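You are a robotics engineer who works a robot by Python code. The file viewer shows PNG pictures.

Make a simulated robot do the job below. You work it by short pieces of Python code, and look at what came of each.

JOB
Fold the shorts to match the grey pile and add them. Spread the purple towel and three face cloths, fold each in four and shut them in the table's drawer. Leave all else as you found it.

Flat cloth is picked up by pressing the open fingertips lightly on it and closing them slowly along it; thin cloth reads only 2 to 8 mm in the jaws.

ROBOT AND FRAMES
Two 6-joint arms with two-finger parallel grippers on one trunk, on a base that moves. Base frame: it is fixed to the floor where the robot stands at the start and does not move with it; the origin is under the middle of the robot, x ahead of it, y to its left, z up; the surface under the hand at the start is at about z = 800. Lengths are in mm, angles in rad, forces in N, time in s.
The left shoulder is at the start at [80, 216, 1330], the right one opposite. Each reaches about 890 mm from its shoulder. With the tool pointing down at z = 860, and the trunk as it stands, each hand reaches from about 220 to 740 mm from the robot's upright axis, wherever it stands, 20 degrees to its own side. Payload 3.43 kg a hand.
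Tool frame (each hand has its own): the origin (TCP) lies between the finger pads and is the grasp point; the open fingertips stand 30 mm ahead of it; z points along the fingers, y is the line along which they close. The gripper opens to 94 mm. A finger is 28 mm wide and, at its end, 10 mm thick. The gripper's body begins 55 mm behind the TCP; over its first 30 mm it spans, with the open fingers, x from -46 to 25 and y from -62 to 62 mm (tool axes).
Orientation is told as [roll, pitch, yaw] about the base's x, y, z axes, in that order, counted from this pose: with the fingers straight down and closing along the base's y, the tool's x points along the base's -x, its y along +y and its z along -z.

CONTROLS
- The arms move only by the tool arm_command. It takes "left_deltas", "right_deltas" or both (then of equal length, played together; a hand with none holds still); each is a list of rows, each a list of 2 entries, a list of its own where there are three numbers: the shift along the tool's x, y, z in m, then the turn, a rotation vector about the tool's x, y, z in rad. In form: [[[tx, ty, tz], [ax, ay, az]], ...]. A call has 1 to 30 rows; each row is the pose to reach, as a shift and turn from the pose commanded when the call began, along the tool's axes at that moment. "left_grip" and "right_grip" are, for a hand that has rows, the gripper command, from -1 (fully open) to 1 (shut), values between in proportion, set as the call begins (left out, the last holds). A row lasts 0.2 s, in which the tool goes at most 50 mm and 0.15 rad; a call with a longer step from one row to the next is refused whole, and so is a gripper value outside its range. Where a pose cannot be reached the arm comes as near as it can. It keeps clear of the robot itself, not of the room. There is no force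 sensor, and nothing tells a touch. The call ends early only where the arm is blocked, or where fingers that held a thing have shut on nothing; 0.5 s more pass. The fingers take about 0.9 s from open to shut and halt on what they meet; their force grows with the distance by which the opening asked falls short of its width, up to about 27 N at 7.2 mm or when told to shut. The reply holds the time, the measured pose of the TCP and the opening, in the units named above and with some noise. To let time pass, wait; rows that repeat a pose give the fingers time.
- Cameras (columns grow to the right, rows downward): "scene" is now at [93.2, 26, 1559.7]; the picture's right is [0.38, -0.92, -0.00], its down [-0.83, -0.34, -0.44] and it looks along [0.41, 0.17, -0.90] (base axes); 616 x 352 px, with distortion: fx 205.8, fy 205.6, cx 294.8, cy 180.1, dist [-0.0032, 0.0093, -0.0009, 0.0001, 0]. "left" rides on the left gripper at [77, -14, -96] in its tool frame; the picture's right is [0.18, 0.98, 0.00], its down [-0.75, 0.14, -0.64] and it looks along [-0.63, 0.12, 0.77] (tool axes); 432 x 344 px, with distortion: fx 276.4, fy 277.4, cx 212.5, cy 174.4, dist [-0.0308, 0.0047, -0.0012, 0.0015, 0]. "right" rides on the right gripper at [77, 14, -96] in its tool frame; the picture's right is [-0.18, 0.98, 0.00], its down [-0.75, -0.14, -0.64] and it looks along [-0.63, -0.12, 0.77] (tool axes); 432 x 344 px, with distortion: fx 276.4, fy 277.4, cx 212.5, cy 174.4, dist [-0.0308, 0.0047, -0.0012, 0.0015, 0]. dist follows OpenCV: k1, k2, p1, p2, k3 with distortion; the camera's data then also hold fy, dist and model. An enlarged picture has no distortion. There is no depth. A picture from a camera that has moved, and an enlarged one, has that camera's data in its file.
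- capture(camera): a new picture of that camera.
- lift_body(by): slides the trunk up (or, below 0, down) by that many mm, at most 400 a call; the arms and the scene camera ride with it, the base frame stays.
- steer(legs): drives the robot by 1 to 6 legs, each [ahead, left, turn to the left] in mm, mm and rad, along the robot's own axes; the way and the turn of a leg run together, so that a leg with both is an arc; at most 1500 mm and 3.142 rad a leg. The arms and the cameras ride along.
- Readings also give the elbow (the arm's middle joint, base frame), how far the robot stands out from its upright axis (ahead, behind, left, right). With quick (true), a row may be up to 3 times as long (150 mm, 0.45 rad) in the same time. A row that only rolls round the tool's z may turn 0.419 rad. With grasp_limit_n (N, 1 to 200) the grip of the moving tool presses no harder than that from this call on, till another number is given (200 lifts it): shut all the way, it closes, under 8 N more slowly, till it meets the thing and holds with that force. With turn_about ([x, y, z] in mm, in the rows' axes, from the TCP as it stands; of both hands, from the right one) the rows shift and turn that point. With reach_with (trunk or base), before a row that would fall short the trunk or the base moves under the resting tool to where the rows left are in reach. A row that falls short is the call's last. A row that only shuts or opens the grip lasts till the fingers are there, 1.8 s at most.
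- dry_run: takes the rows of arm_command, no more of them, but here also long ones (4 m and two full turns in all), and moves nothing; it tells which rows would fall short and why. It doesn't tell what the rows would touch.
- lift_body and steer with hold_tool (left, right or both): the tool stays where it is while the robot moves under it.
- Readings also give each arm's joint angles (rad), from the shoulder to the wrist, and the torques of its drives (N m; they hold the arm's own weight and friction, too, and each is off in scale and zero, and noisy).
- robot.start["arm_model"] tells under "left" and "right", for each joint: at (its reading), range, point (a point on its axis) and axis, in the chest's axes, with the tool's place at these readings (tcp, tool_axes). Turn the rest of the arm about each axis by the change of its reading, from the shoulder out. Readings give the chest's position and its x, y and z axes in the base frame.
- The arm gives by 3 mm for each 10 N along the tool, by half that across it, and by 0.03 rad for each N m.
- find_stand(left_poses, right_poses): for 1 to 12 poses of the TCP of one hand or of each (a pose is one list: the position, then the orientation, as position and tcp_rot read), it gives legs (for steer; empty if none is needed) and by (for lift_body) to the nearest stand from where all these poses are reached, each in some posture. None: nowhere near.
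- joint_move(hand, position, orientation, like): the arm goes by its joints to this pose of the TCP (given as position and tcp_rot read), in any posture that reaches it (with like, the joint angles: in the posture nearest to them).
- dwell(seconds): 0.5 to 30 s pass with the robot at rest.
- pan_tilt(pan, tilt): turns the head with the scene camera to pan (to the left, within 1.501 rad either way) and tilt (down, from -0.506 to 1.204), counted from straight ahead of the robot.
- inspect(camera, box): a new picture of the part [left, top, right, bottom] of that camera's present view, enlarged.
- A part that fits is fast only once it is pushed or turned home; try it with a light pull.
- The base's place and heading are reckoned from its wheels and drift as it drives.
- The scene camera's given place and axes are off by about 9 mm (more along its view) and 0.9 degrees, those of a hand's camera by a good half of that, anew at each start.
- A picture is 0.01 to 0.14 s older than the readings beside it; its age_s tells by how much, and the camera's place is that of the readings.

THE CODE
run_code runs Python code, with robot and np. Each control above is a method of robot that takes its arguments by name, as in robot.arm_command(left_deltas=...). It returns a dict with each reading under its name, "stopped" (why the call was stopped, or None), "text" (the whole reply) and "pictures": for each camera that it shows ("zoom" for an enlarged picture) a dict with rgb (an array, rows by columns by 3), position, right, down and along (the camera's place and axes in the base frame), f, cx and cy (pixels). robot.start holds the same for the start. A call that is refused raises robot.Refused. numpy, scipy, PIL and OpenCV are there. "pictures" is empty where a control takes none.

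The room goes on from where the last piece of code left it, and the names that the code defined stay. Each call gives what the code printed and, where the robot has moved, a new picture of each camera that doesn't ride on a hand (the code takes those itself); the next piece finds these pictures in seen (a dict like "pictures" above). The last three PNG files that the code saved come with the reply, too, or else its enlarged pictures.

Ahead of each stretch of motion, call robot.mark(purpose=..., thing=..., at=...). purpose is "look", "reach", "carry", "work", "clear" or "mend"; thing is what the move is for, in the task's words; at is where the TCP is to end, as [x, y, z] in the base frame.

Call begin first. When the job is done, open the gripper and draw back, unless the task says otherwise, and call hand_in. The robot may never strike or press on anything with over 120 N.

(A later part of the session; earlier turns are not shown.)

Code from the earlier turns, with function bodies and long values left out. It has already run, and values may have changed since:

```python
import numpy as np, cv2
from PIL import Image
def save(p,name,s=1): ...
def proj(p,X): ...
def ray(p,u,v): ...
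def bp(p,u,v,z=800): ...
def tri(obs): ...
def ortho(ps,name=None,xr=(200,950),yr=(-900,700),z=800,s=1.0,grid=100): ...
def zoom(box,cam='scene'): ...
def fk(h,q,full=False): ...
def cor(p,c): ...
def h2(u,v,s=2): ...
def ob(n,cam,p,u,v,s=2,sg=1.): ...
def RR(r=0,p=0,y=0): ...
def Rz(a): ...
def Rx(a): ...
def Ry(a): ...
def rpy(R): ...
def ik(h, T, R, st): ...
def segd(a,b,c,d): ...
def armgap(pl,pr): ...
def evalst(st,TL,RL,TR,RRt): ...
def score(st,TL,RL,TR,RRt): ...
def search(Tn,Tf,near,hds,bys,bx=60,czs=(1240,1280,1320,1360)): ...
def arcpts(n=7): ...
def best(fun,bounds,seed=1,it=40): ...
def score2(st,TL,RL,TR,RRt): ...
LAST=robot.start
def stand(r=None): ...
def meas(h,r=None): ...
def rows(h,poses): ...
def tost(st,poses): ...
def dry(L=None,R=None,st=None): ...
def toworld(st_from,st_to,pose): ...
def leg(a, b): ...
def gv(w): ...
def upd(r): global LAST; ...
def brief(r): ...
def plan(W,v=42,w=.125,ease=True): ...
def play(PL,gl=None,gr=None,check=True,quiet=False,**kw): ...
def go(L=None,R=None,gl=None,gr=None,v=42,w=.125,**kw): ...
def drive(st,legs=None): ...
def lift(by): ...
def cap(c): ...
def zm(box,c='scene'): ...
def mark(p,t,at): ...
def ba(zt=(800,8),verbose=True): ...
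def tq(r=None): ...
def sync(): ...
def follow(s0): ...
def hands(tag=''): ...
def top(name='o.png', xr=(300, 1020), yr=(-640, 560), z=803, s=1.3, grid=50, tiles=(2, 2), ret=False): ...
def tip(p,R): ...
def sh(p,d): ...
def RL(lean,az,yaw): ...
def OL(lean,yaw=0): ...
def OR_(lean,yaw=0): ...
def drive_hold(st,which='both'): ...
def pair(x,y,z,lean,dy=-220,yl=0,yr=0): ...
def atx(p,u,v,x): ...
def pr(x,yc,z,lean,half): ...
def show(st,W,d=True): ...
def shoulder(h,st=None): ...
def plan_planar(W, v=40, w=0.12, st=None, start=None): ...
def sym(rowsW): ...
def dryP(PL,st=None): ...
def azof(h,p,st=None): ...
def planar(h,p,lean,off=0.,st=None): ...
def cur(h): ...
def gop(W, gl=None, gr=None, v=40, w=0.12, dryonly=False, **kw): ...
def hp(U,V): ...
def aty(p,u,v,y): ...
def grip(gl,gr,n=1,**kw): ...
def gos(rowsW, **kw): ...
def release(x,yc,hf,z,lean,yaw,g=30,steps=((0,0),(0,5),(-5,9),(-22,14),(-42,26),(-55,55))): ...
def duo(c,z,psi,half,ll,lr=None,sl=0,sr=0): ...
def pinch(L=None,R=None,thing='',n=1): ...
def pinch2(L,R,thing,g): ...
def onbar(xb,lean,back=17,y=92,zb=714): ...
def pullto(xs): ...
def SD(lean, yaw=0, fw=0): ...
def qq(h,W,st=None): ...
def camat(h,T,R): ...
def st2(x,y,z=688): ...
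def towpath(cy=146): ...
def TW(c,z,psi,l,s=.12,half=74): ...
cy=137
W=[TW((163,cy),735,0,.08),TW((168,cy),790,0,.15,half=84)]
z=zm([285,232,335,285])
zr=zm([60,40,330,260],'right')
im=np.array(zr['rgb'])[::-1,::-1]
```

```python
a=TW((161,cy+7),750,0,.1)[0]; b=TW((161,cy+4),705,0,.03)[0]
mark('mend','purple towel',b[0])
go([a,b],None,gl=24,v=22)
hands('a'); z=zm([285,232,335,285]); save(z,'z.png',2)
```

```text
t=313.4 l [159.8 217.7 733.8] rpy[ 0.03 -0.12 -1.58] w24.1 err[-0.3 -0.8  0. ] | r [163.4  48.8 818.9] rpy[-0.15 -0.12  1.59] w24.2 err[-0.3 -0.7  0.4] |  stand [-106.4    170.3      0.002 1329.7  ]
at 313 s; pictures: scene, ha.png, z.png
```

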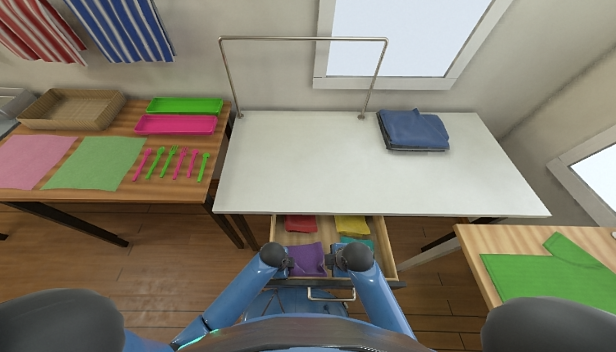

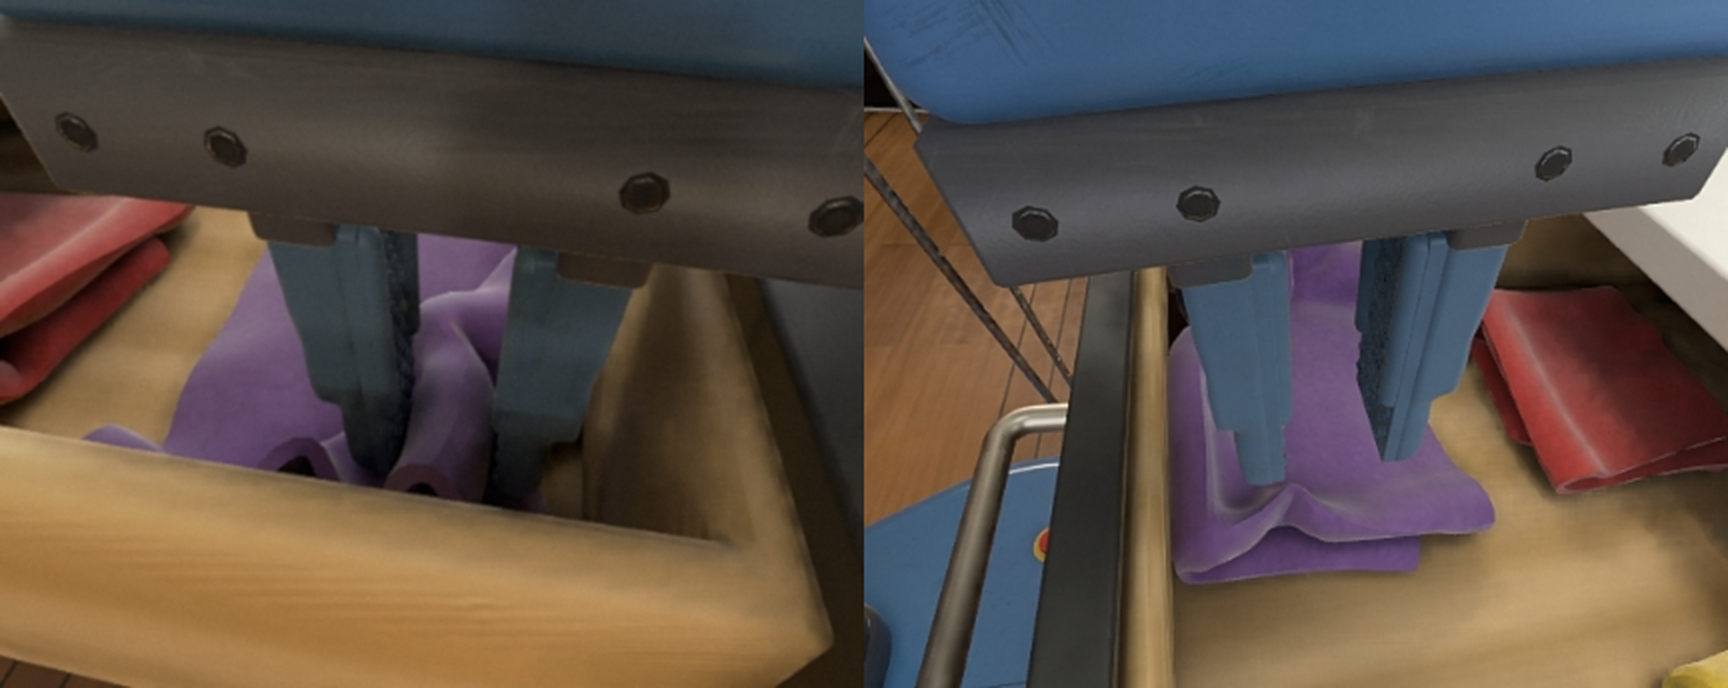

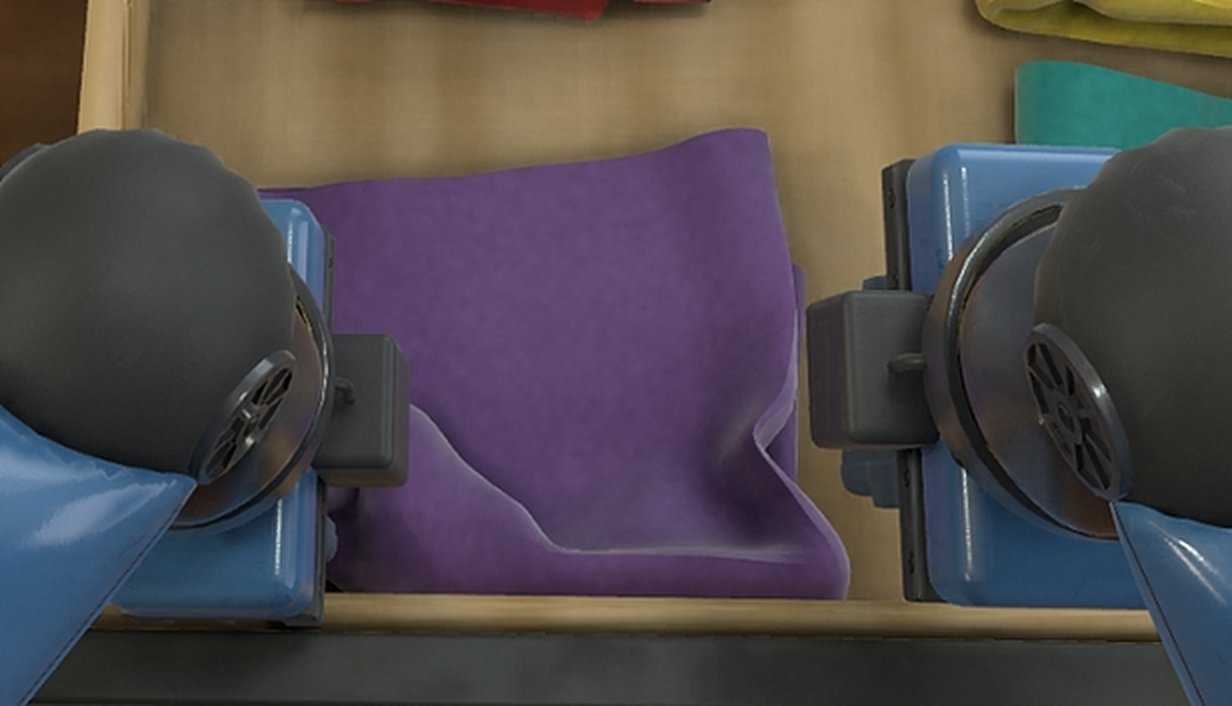

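```python
a=TW((172,cy+6),707,0,.0)[0]
go([a],None,gl=44,v=12)
print(LAST['left_gripper_width'])
hands('b')
b=TW((173,cy+8),745,0,.03)[0]
go([b],None,gl=44,v=25)
hands('a'); z=zm([285,232,335,285]); save(z,'z.png',2)
```

```text
t=314.3 l [171.9 220.4 735.9] rpy[ 0.   -0.12 -1.57] w44.1 err[-0.1 -0.1  0.1] | r [163.5  48.8 818.9] rpy[-0.15 -0.12  1.59] w24.2 err[-0.2 -0.7  0.4] |  stand [-106.2    170.3      0.002 1329.6  ] 
44.1
t=315.2 l [171.6 221.9 773.8] rpy[ 0.03 -0.12 -1.58] w44.1 err[-0.5 -0.6  0. ] | r [163.4  48.9 818.9] rpy[-0.15 -0.12  1.59] w24.2 err[-0.3 -0.6  0.4] |  stand [-106.4    170.4      0.002 1329.6  ]
at 315 s; pictures: scene, hb.png, ha.png, z.png
```

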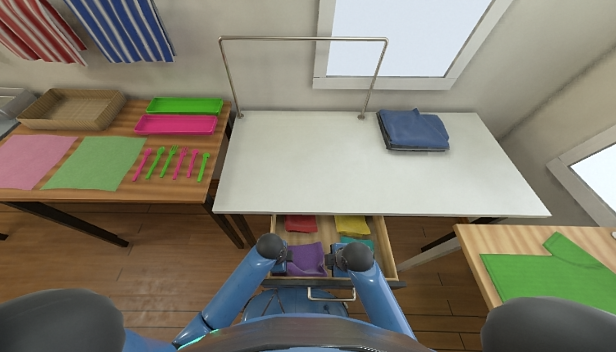

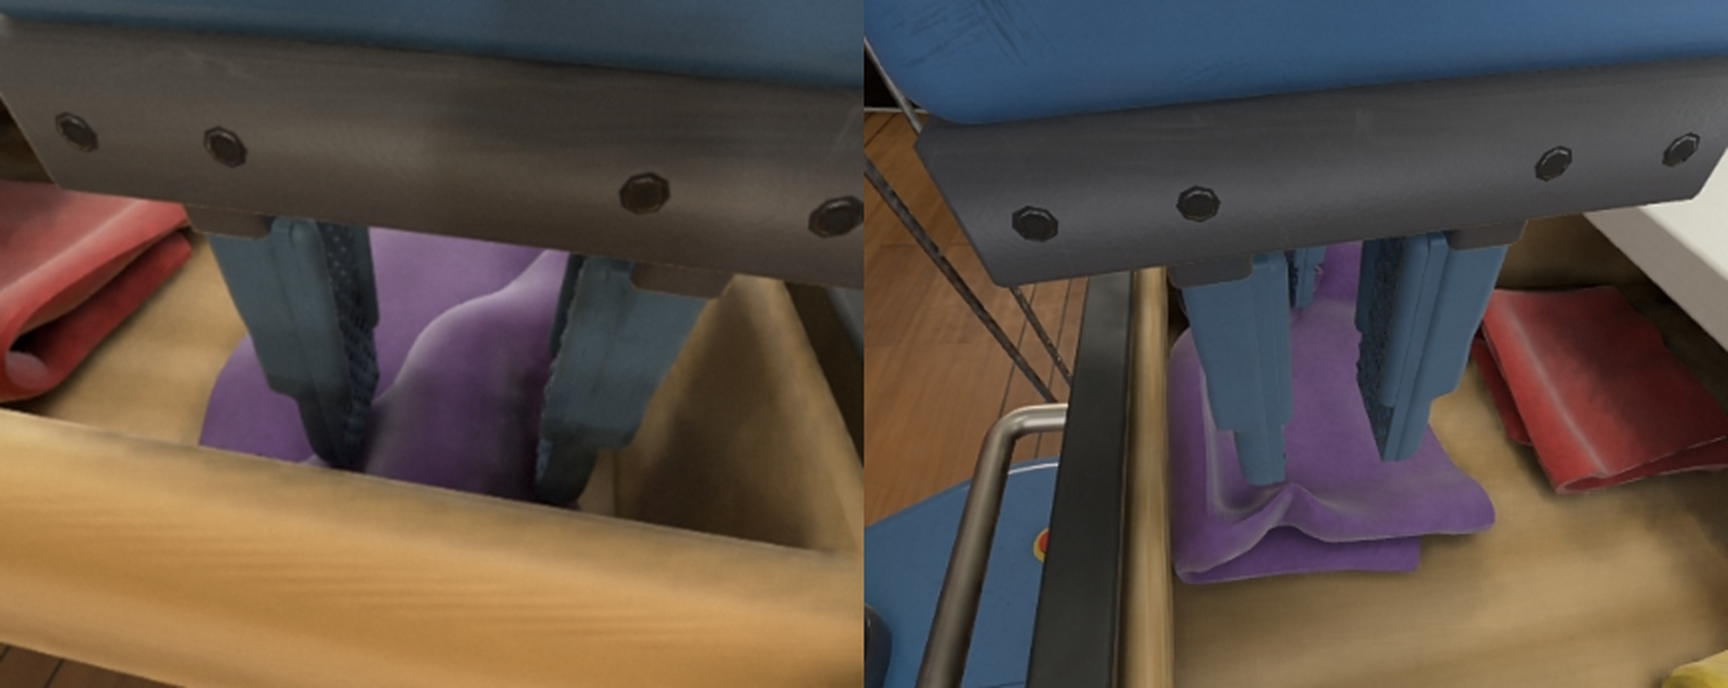

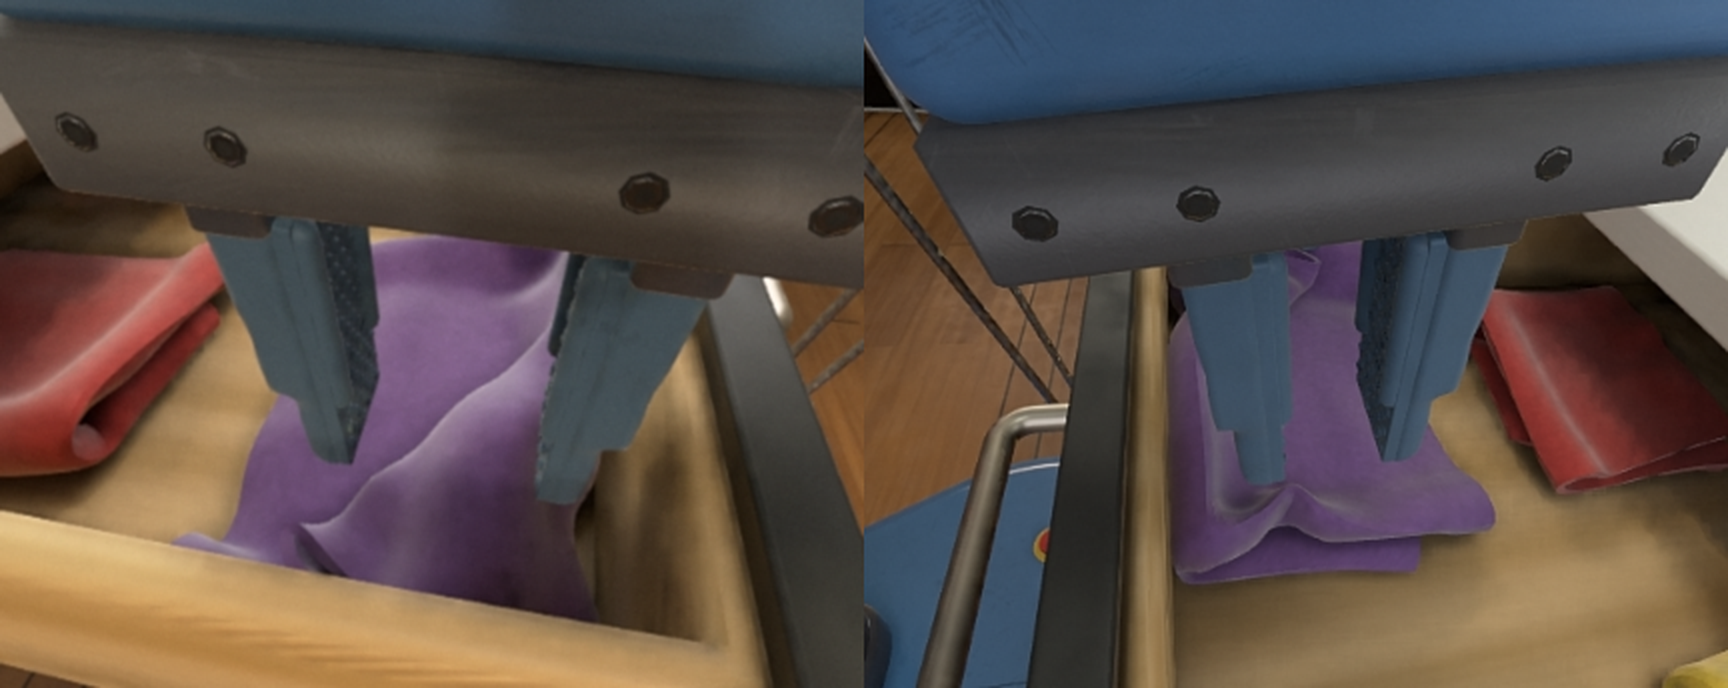

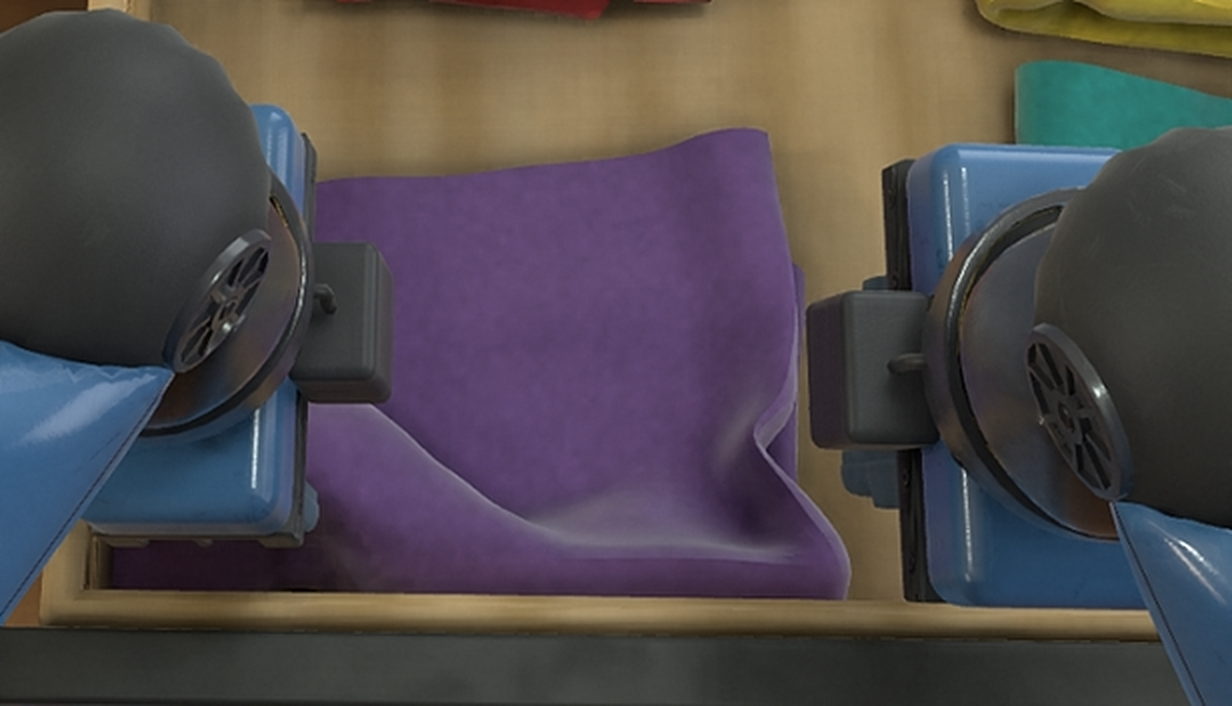

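```python
RS=TW((0,0),0,0,0.0,s=.05)[1][1]
WL=[TW((185,cy+30),800,0,.15)[0],tip([225,345,860],Rz(.25)@TW((0,0),0,0,.3)[0][1])]
WR=[tip([185,75,778],TW((0,0),0,0,.1)[1][1]),tip([218,128,745],RS)]
mark('mend','purple towel',tip([220,135,688],RS)[0])
go(WL,WR,gl=44,gr=12,v=34)
hands('a'); z=zm([272,225,345,290]); save(z,'z.png',2)
top('o.png',xr=(80,360),yr=(-60,320),z=690,s=3,tiles=(1,1))
```

```text
t=316.9 l [215.7 345.8 887.8] rpy[ 0.3  -0.12 -1.36] w44.1 err[-0.2 -0.5  0.3] | r [217.5 126.1 774.2] rpy[ 0.   -0.05  1.57] w12.2 err[-0.5 -0.5  0.2] |  stand [-106.     170.6      0.002 1329.7  ]
at 317 s; pictures: scene, ha.png, z.png, o.png
```

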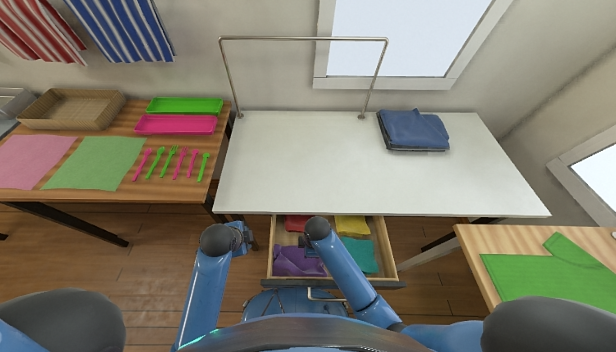

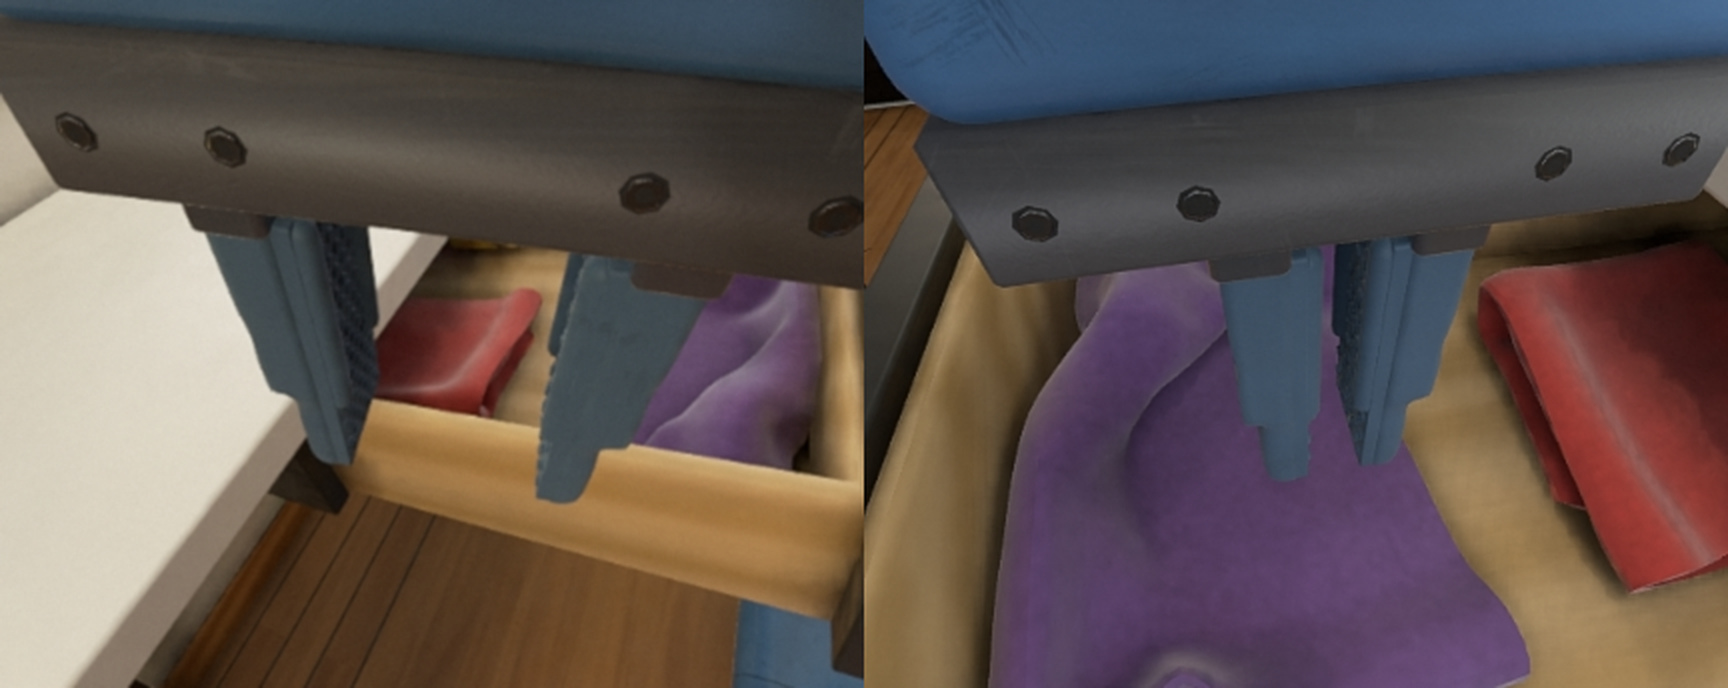

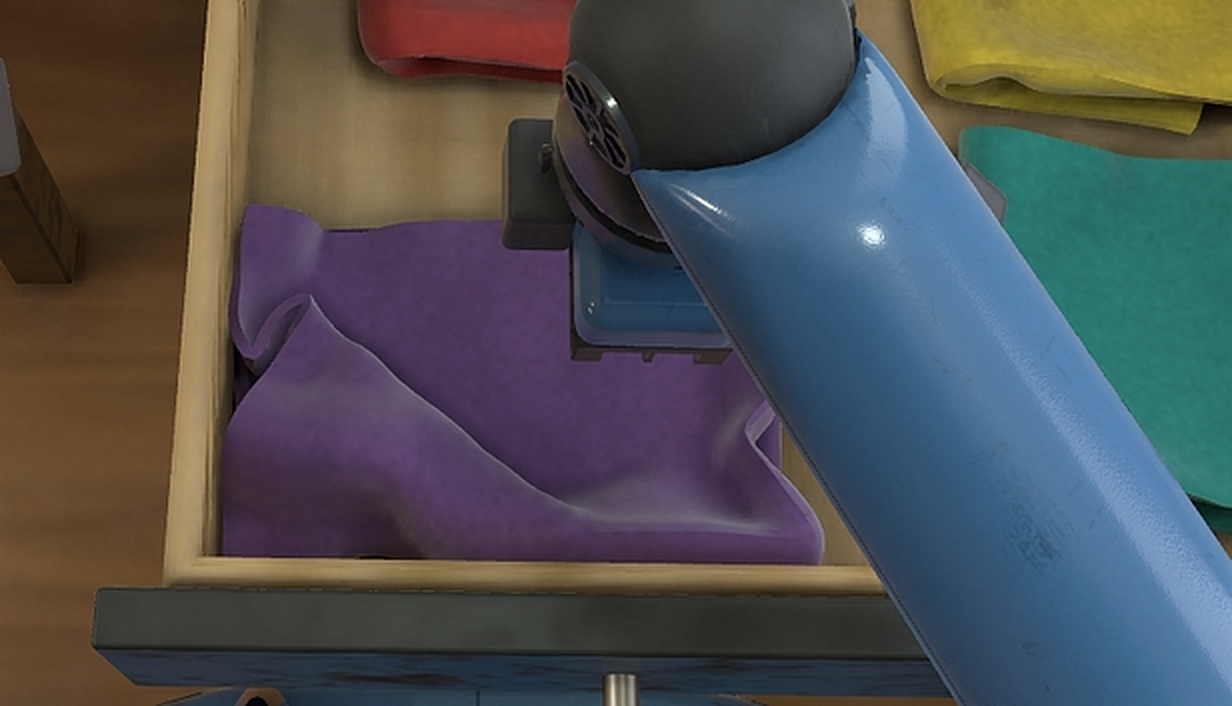

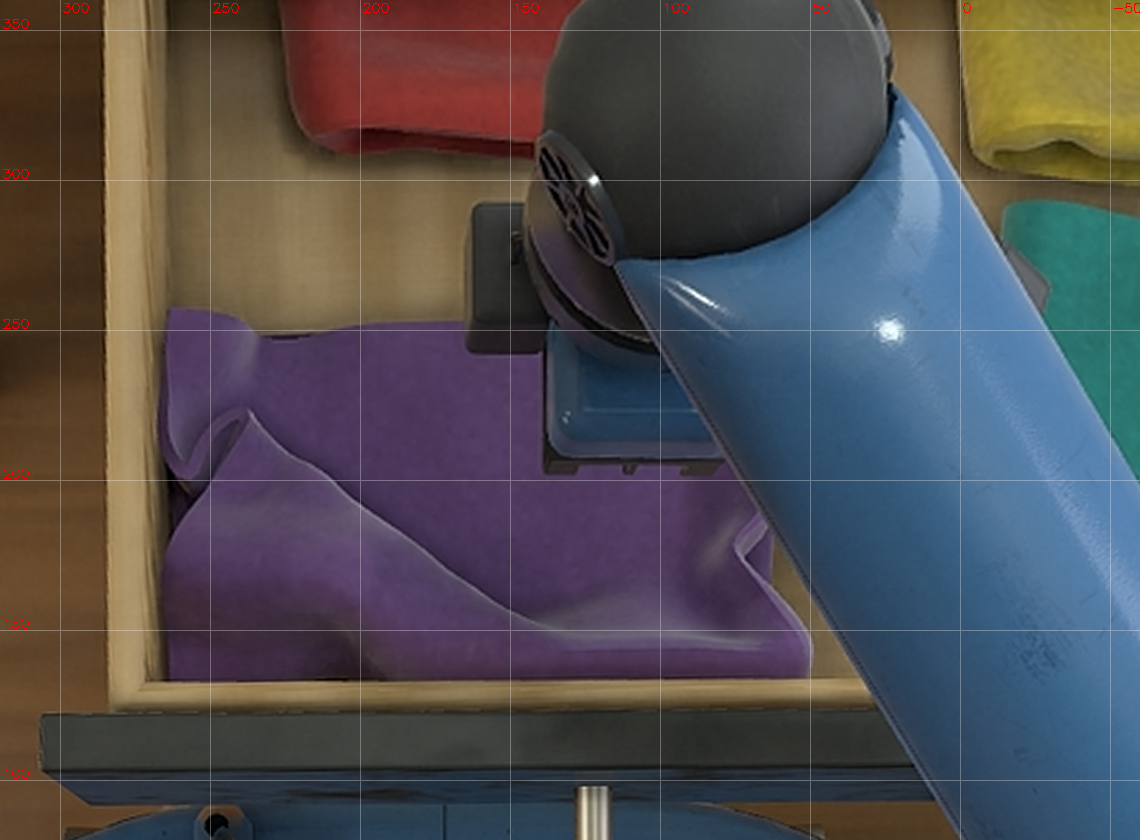

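```python
a=tip([223,152,712],RS); b=tip([223,152,687.5],RS)
go(None,[a,b],gr=12,v=22)
tq(); hands('a')
```

```text
t=318.1 l [215.6 345.2 887.8] rpy[ 0.31 -0.11 -1.36] w44.1 err[-0.3 -1.1  0.3] | r [222.9 149.9 717.5] rpy[ 0.   -0.05  1.57] w12.0 err[-0.1 -0.7  1. ] |  stand [-106.4    170.4      0.002 1329.7  ] 
tq L [0.04, 1.01, -0.28, 7.41, 0.02, 0.26, 0.0] R [0.55, 6.39, 0.57, 6.69, -0.01, 0.46, -0.18]
at 318 s; pictures: scene, ha.png
```

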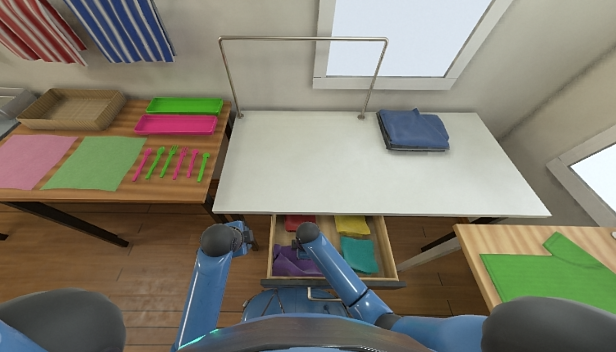

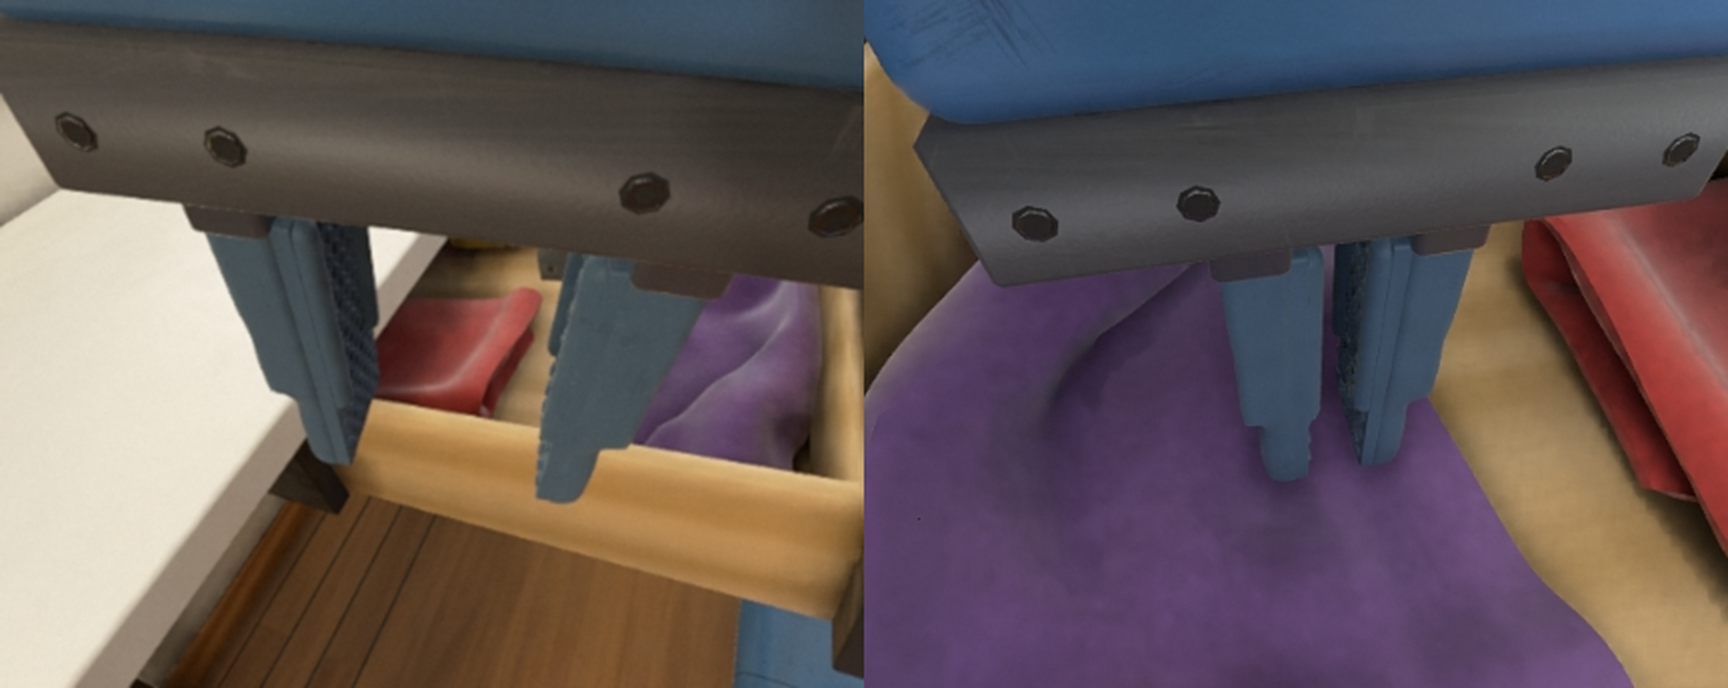

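```python
go(None,[tip([260,116,687.3],RS)],gr=12,v=10)
tq(); hands('a'); z=zm([272,225,345,290]); save(z,'z.png',2)
```

```text
t=319.8 l [215.5 345.4 887.7] rpy[ 0.31 -0.11 -1.36] w44.1 err[-0.4 -0.9  0.2] | r [259.3 114.5 717.3] rpy[-0.   -0.06  1.57] w12.2 err[-0.7 -0.1  1. ] |  stand [-106.5    170.6      0.002 1329.7  ] 
tq L [-0.14, 1.15, -0.24, 7.53, -0.02, 0.21, 0.01] R [0.74, 6.22, -0.1, 6.68, -0.5, 0.41, -0.17]
at 320 s; pictures: scene, ha.png, z.png
```

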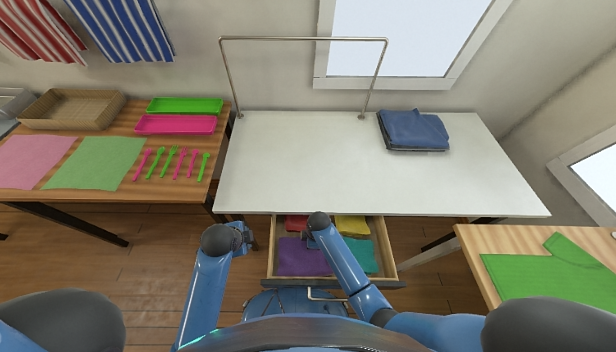

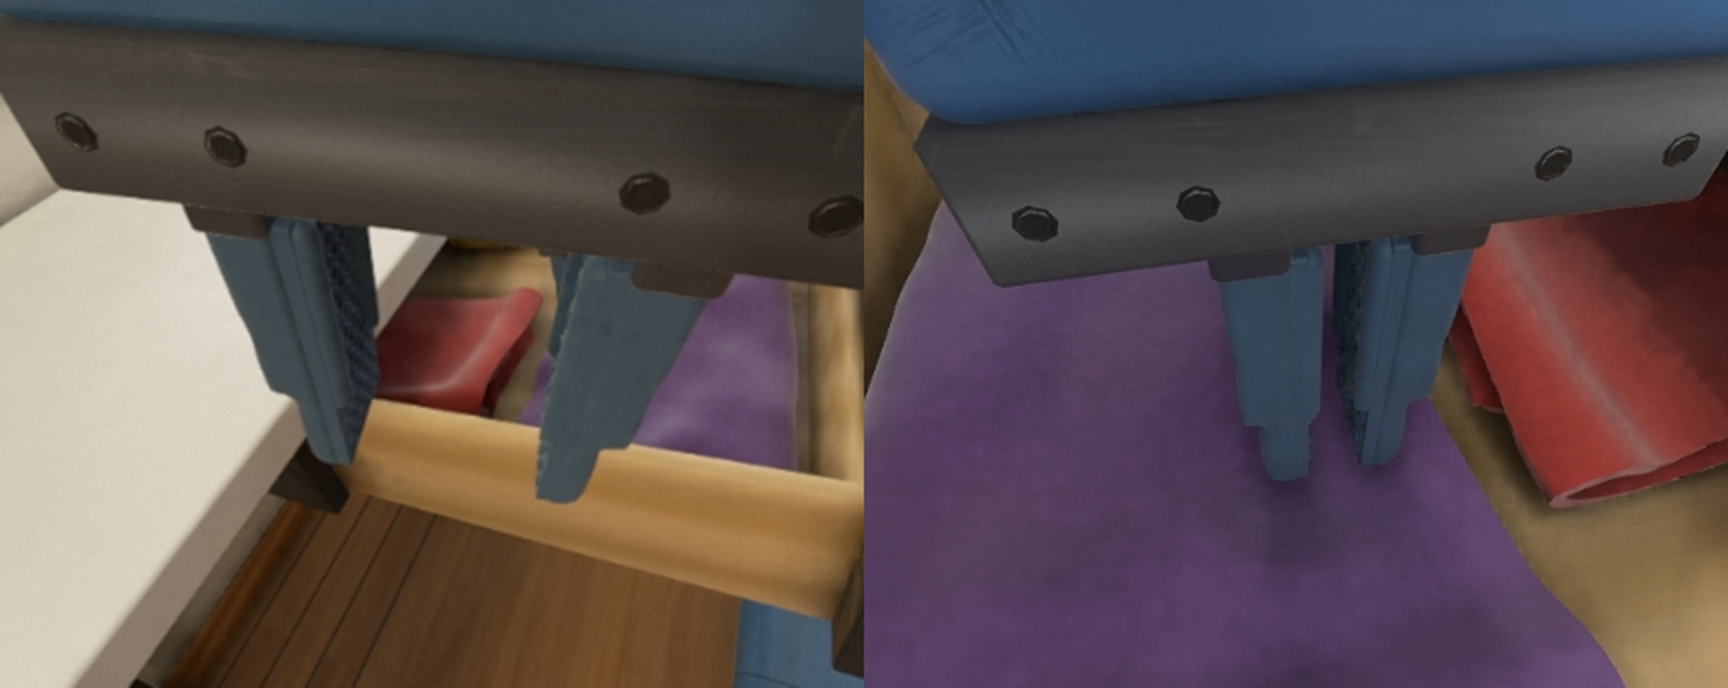

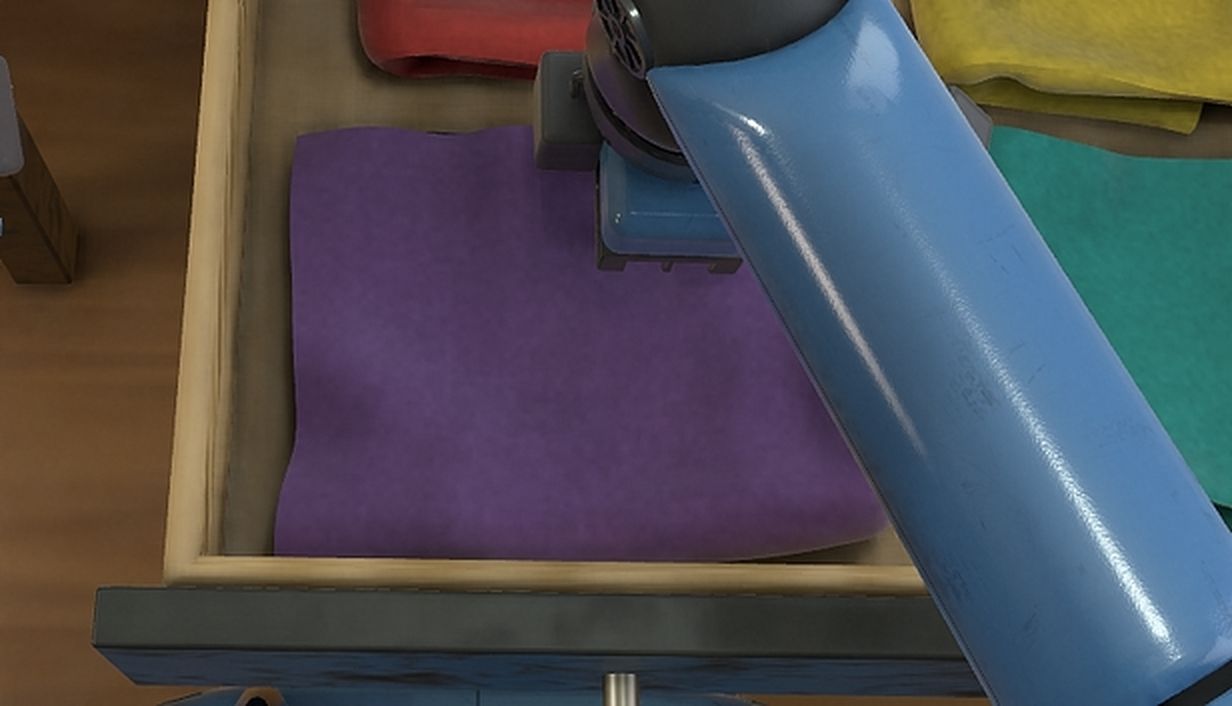

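```python
WR=[tip([258,113,712],RS),tip([225,55,790],OR_(.08)),tip([135,-15,812],OR_(.12))]
qq('right',WR+[tip([70,-15,790],OR_(.12)),tip([57,-15,697],OR_(.12)),tip([200,-15,700],OR_(.45)),tip([340,-15,702],OR_(.75))])
mark('reach','drawer',[57,-15,726])
go(None,WR,gr=32,v=36)
hands('a'); z=zm([265,205,400,305]); save(z,'z.png',2)
top('o.png',xr=(30,420),yr=(-220,320),z=690,s=2.3,tiles=(1,2))
```

```text
[258. 113. 712.] (array([-0.47, -0.1 ,  0.  ,  1.72,  0.04, -1.6 , -1.09]), np.float64(0.41), array([-26., -45., 966.]), array([258., 101., 946.]))
   [225.  55. 790.] (array([-0.4 , -0.27,  0.  ,  2.12, -0.03, -1.78, -1.17]), np.float64(0.23), array([-84., -69., 971.]), array([ 206.,   55., 1023.]))
   [135. -15. 812.] (array([-0.22, -0.62,  0.  ,  2.41, -0.03, -1.66, -1.35]), np.float64(0.16), array([-204.,  -85., 1014.]), array([ 107.,  -15., 1044.]))
   [ 70. -15. 790.] (array([-0.41, -0.83,  0.  ,  2.41, -0.05, -1.46, -1.16]), np.float64(0.16), array([-249., -142., 1058.]), array([  42.,  -15., 1022.]))
   [ 57. -15. 697.] (array([-0.49, -0.8 ,  0.  ,  2.1 , -0.06, -1.19, -1.06]), np.float64(0.36), array([-232., -155., 1050.]), array([ 29., -15., 929.]))
   [200. -15. 700.] (array([-0.23, -0.6 ,  0.  ,  1.97, -0.13, -0.93, -1.28]), np.float64(0.55), array([-197.,  -86., 1011.]), array([ 98., -15., 911.]))
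   [340. -15. 702.] (array([-0.14, -0.36,  0.  ,  1.71, -0.17, -0.62, -1.33]), np.float64(0.79), array([-119.,  -58.,  978.]), array([180., -15., 873.]))
t=321.9 l [215.6 345.3 887.7] rpy[ 0.31 -0.11 -1.36] w44.1 err[-0.3 -1.   0.2] | r [131.3 -16.  841.1] rpy[-0.12 -0.    1.57] w32.2 err[-0.2 -1.   0.3] |  stand [-106.2    170.5      0.002 1329.7  ]
at 322 s; pictures: scene, ha.png, z.png, o.png
```

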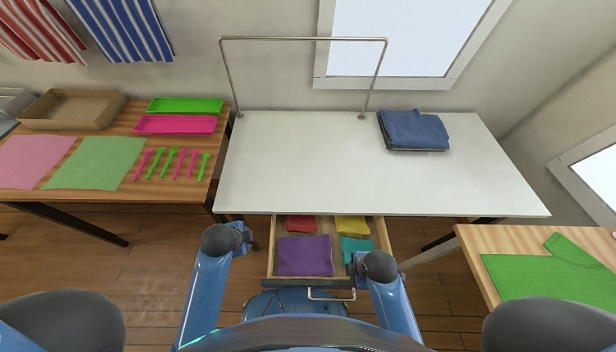

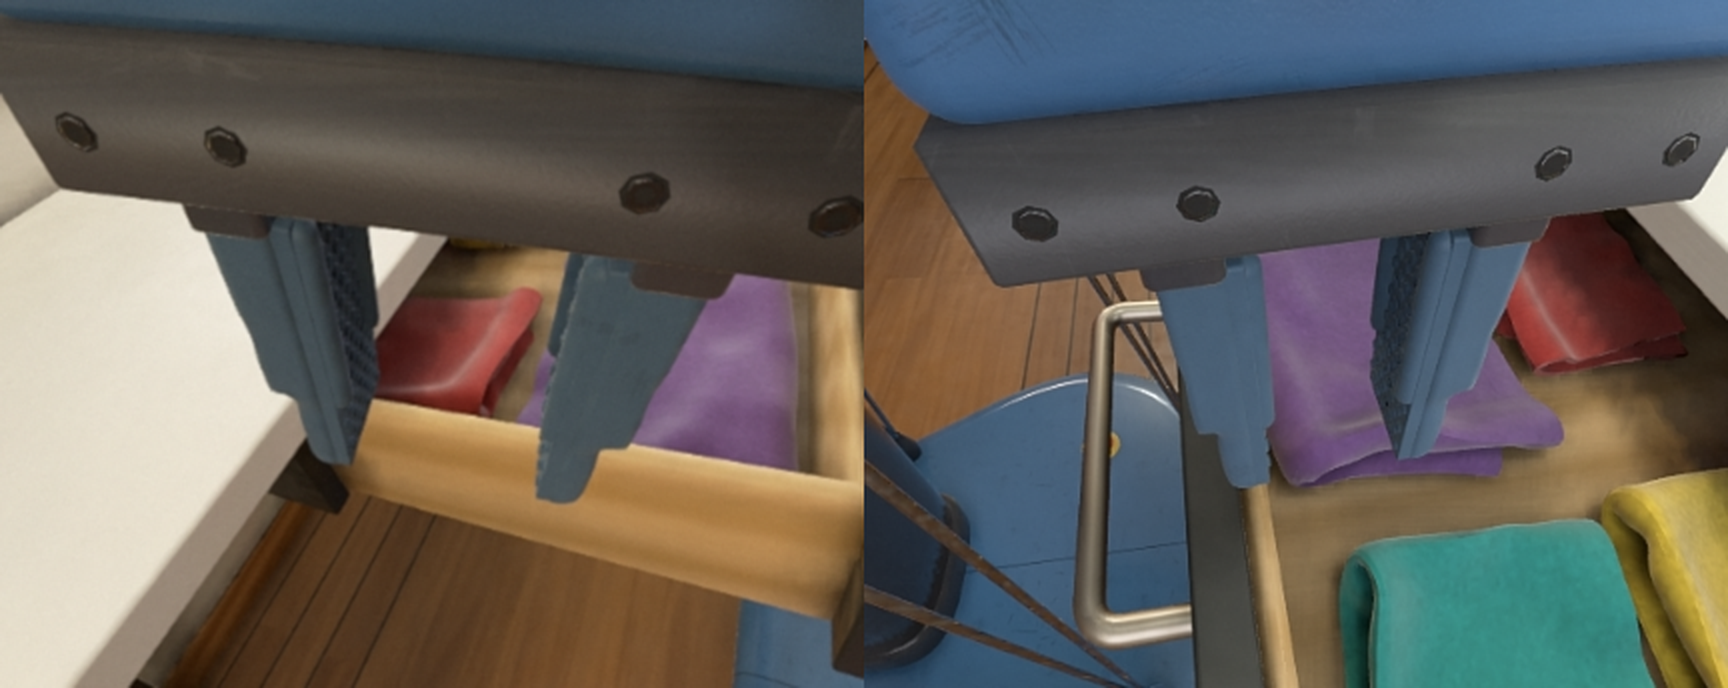

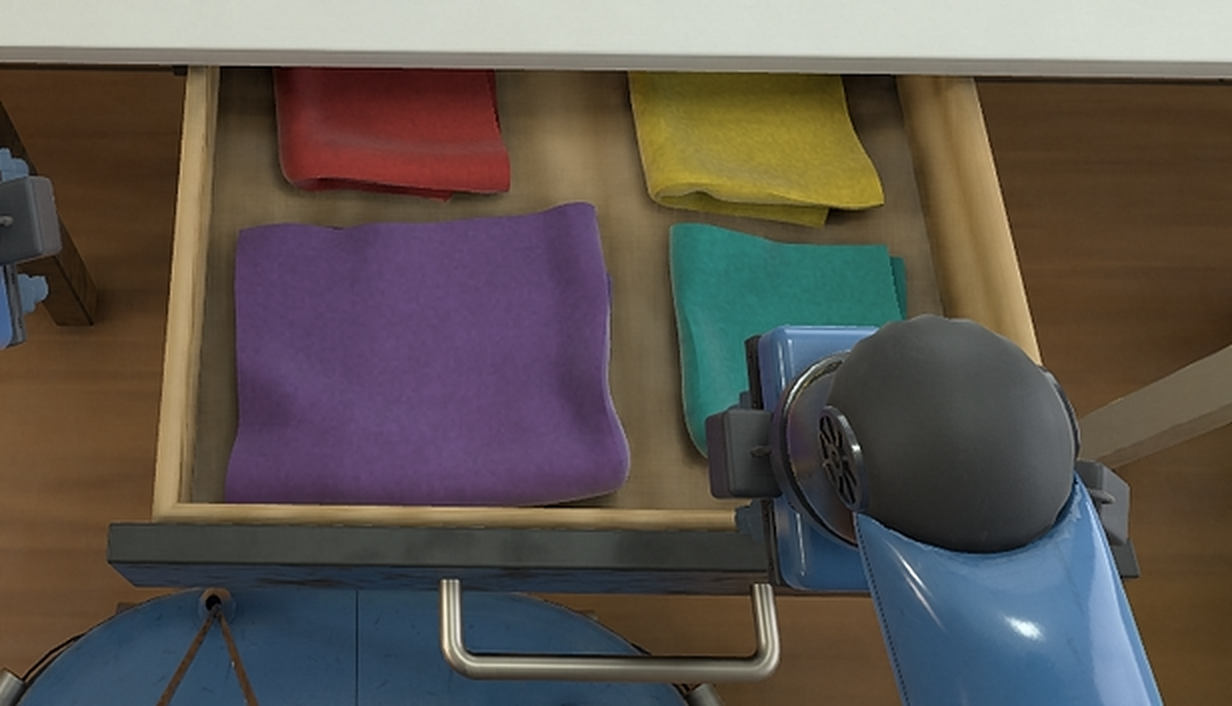

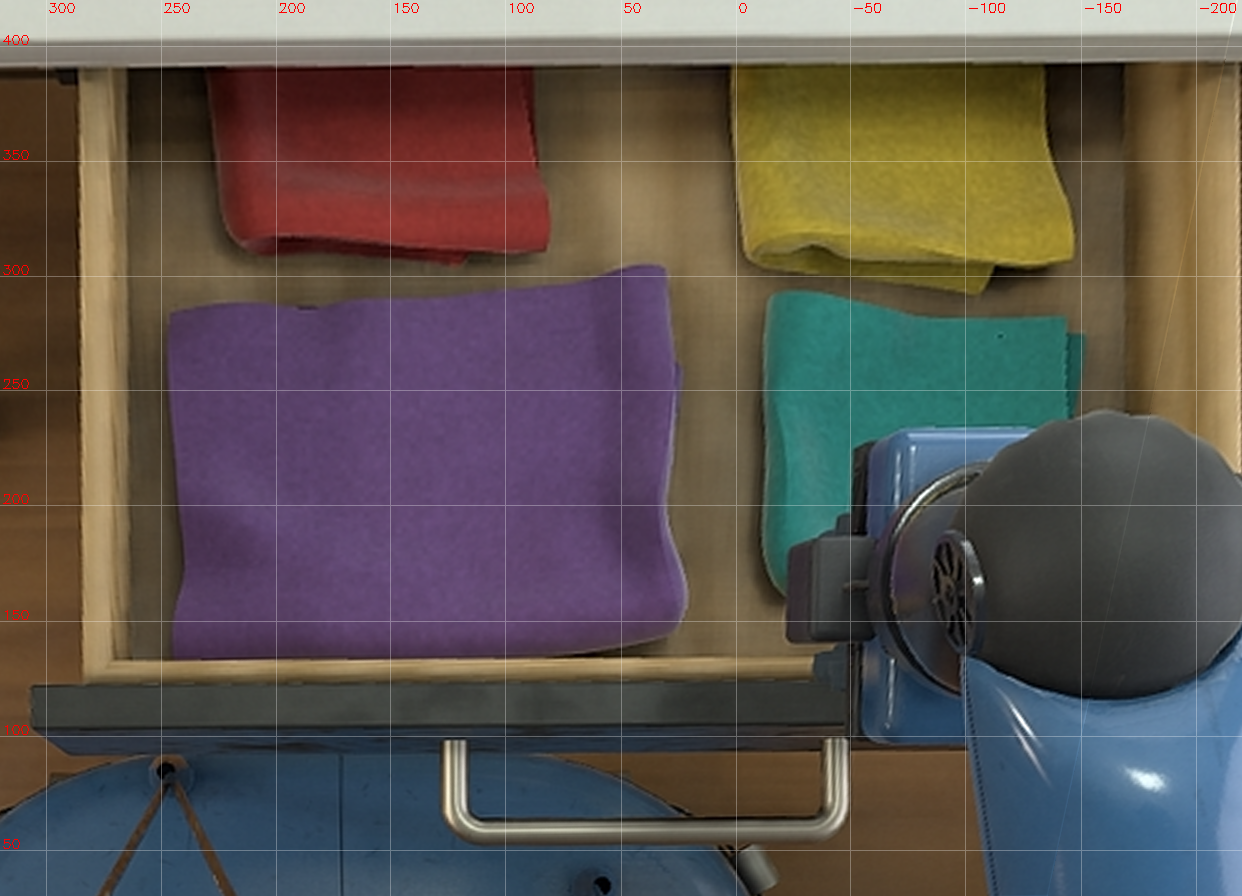

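```python
def big(cam,box,name,rot=True,g=.75,s=2):
    q=zm(box,cam); im=np.array(q['rgb']).astype(float)
    if rot: im=im[::-1,::-1]
    im=(255*(im/255)**g).astype(np.uint8); Image.fromarray(im).resize((im.shape[1]*s,im.shape[0]*s),Image.LANCZOS).save(name)
big('scene',[272,230,312,280],'z.png',rot=False,g=.6)
big('right',[10,70,240,250],'z2.png',s=3)
big('left',[0,80,180,224],'z3.png',s=3)
```

```text
at 322 s; pictures: z.png, z2.png, z3.png
```

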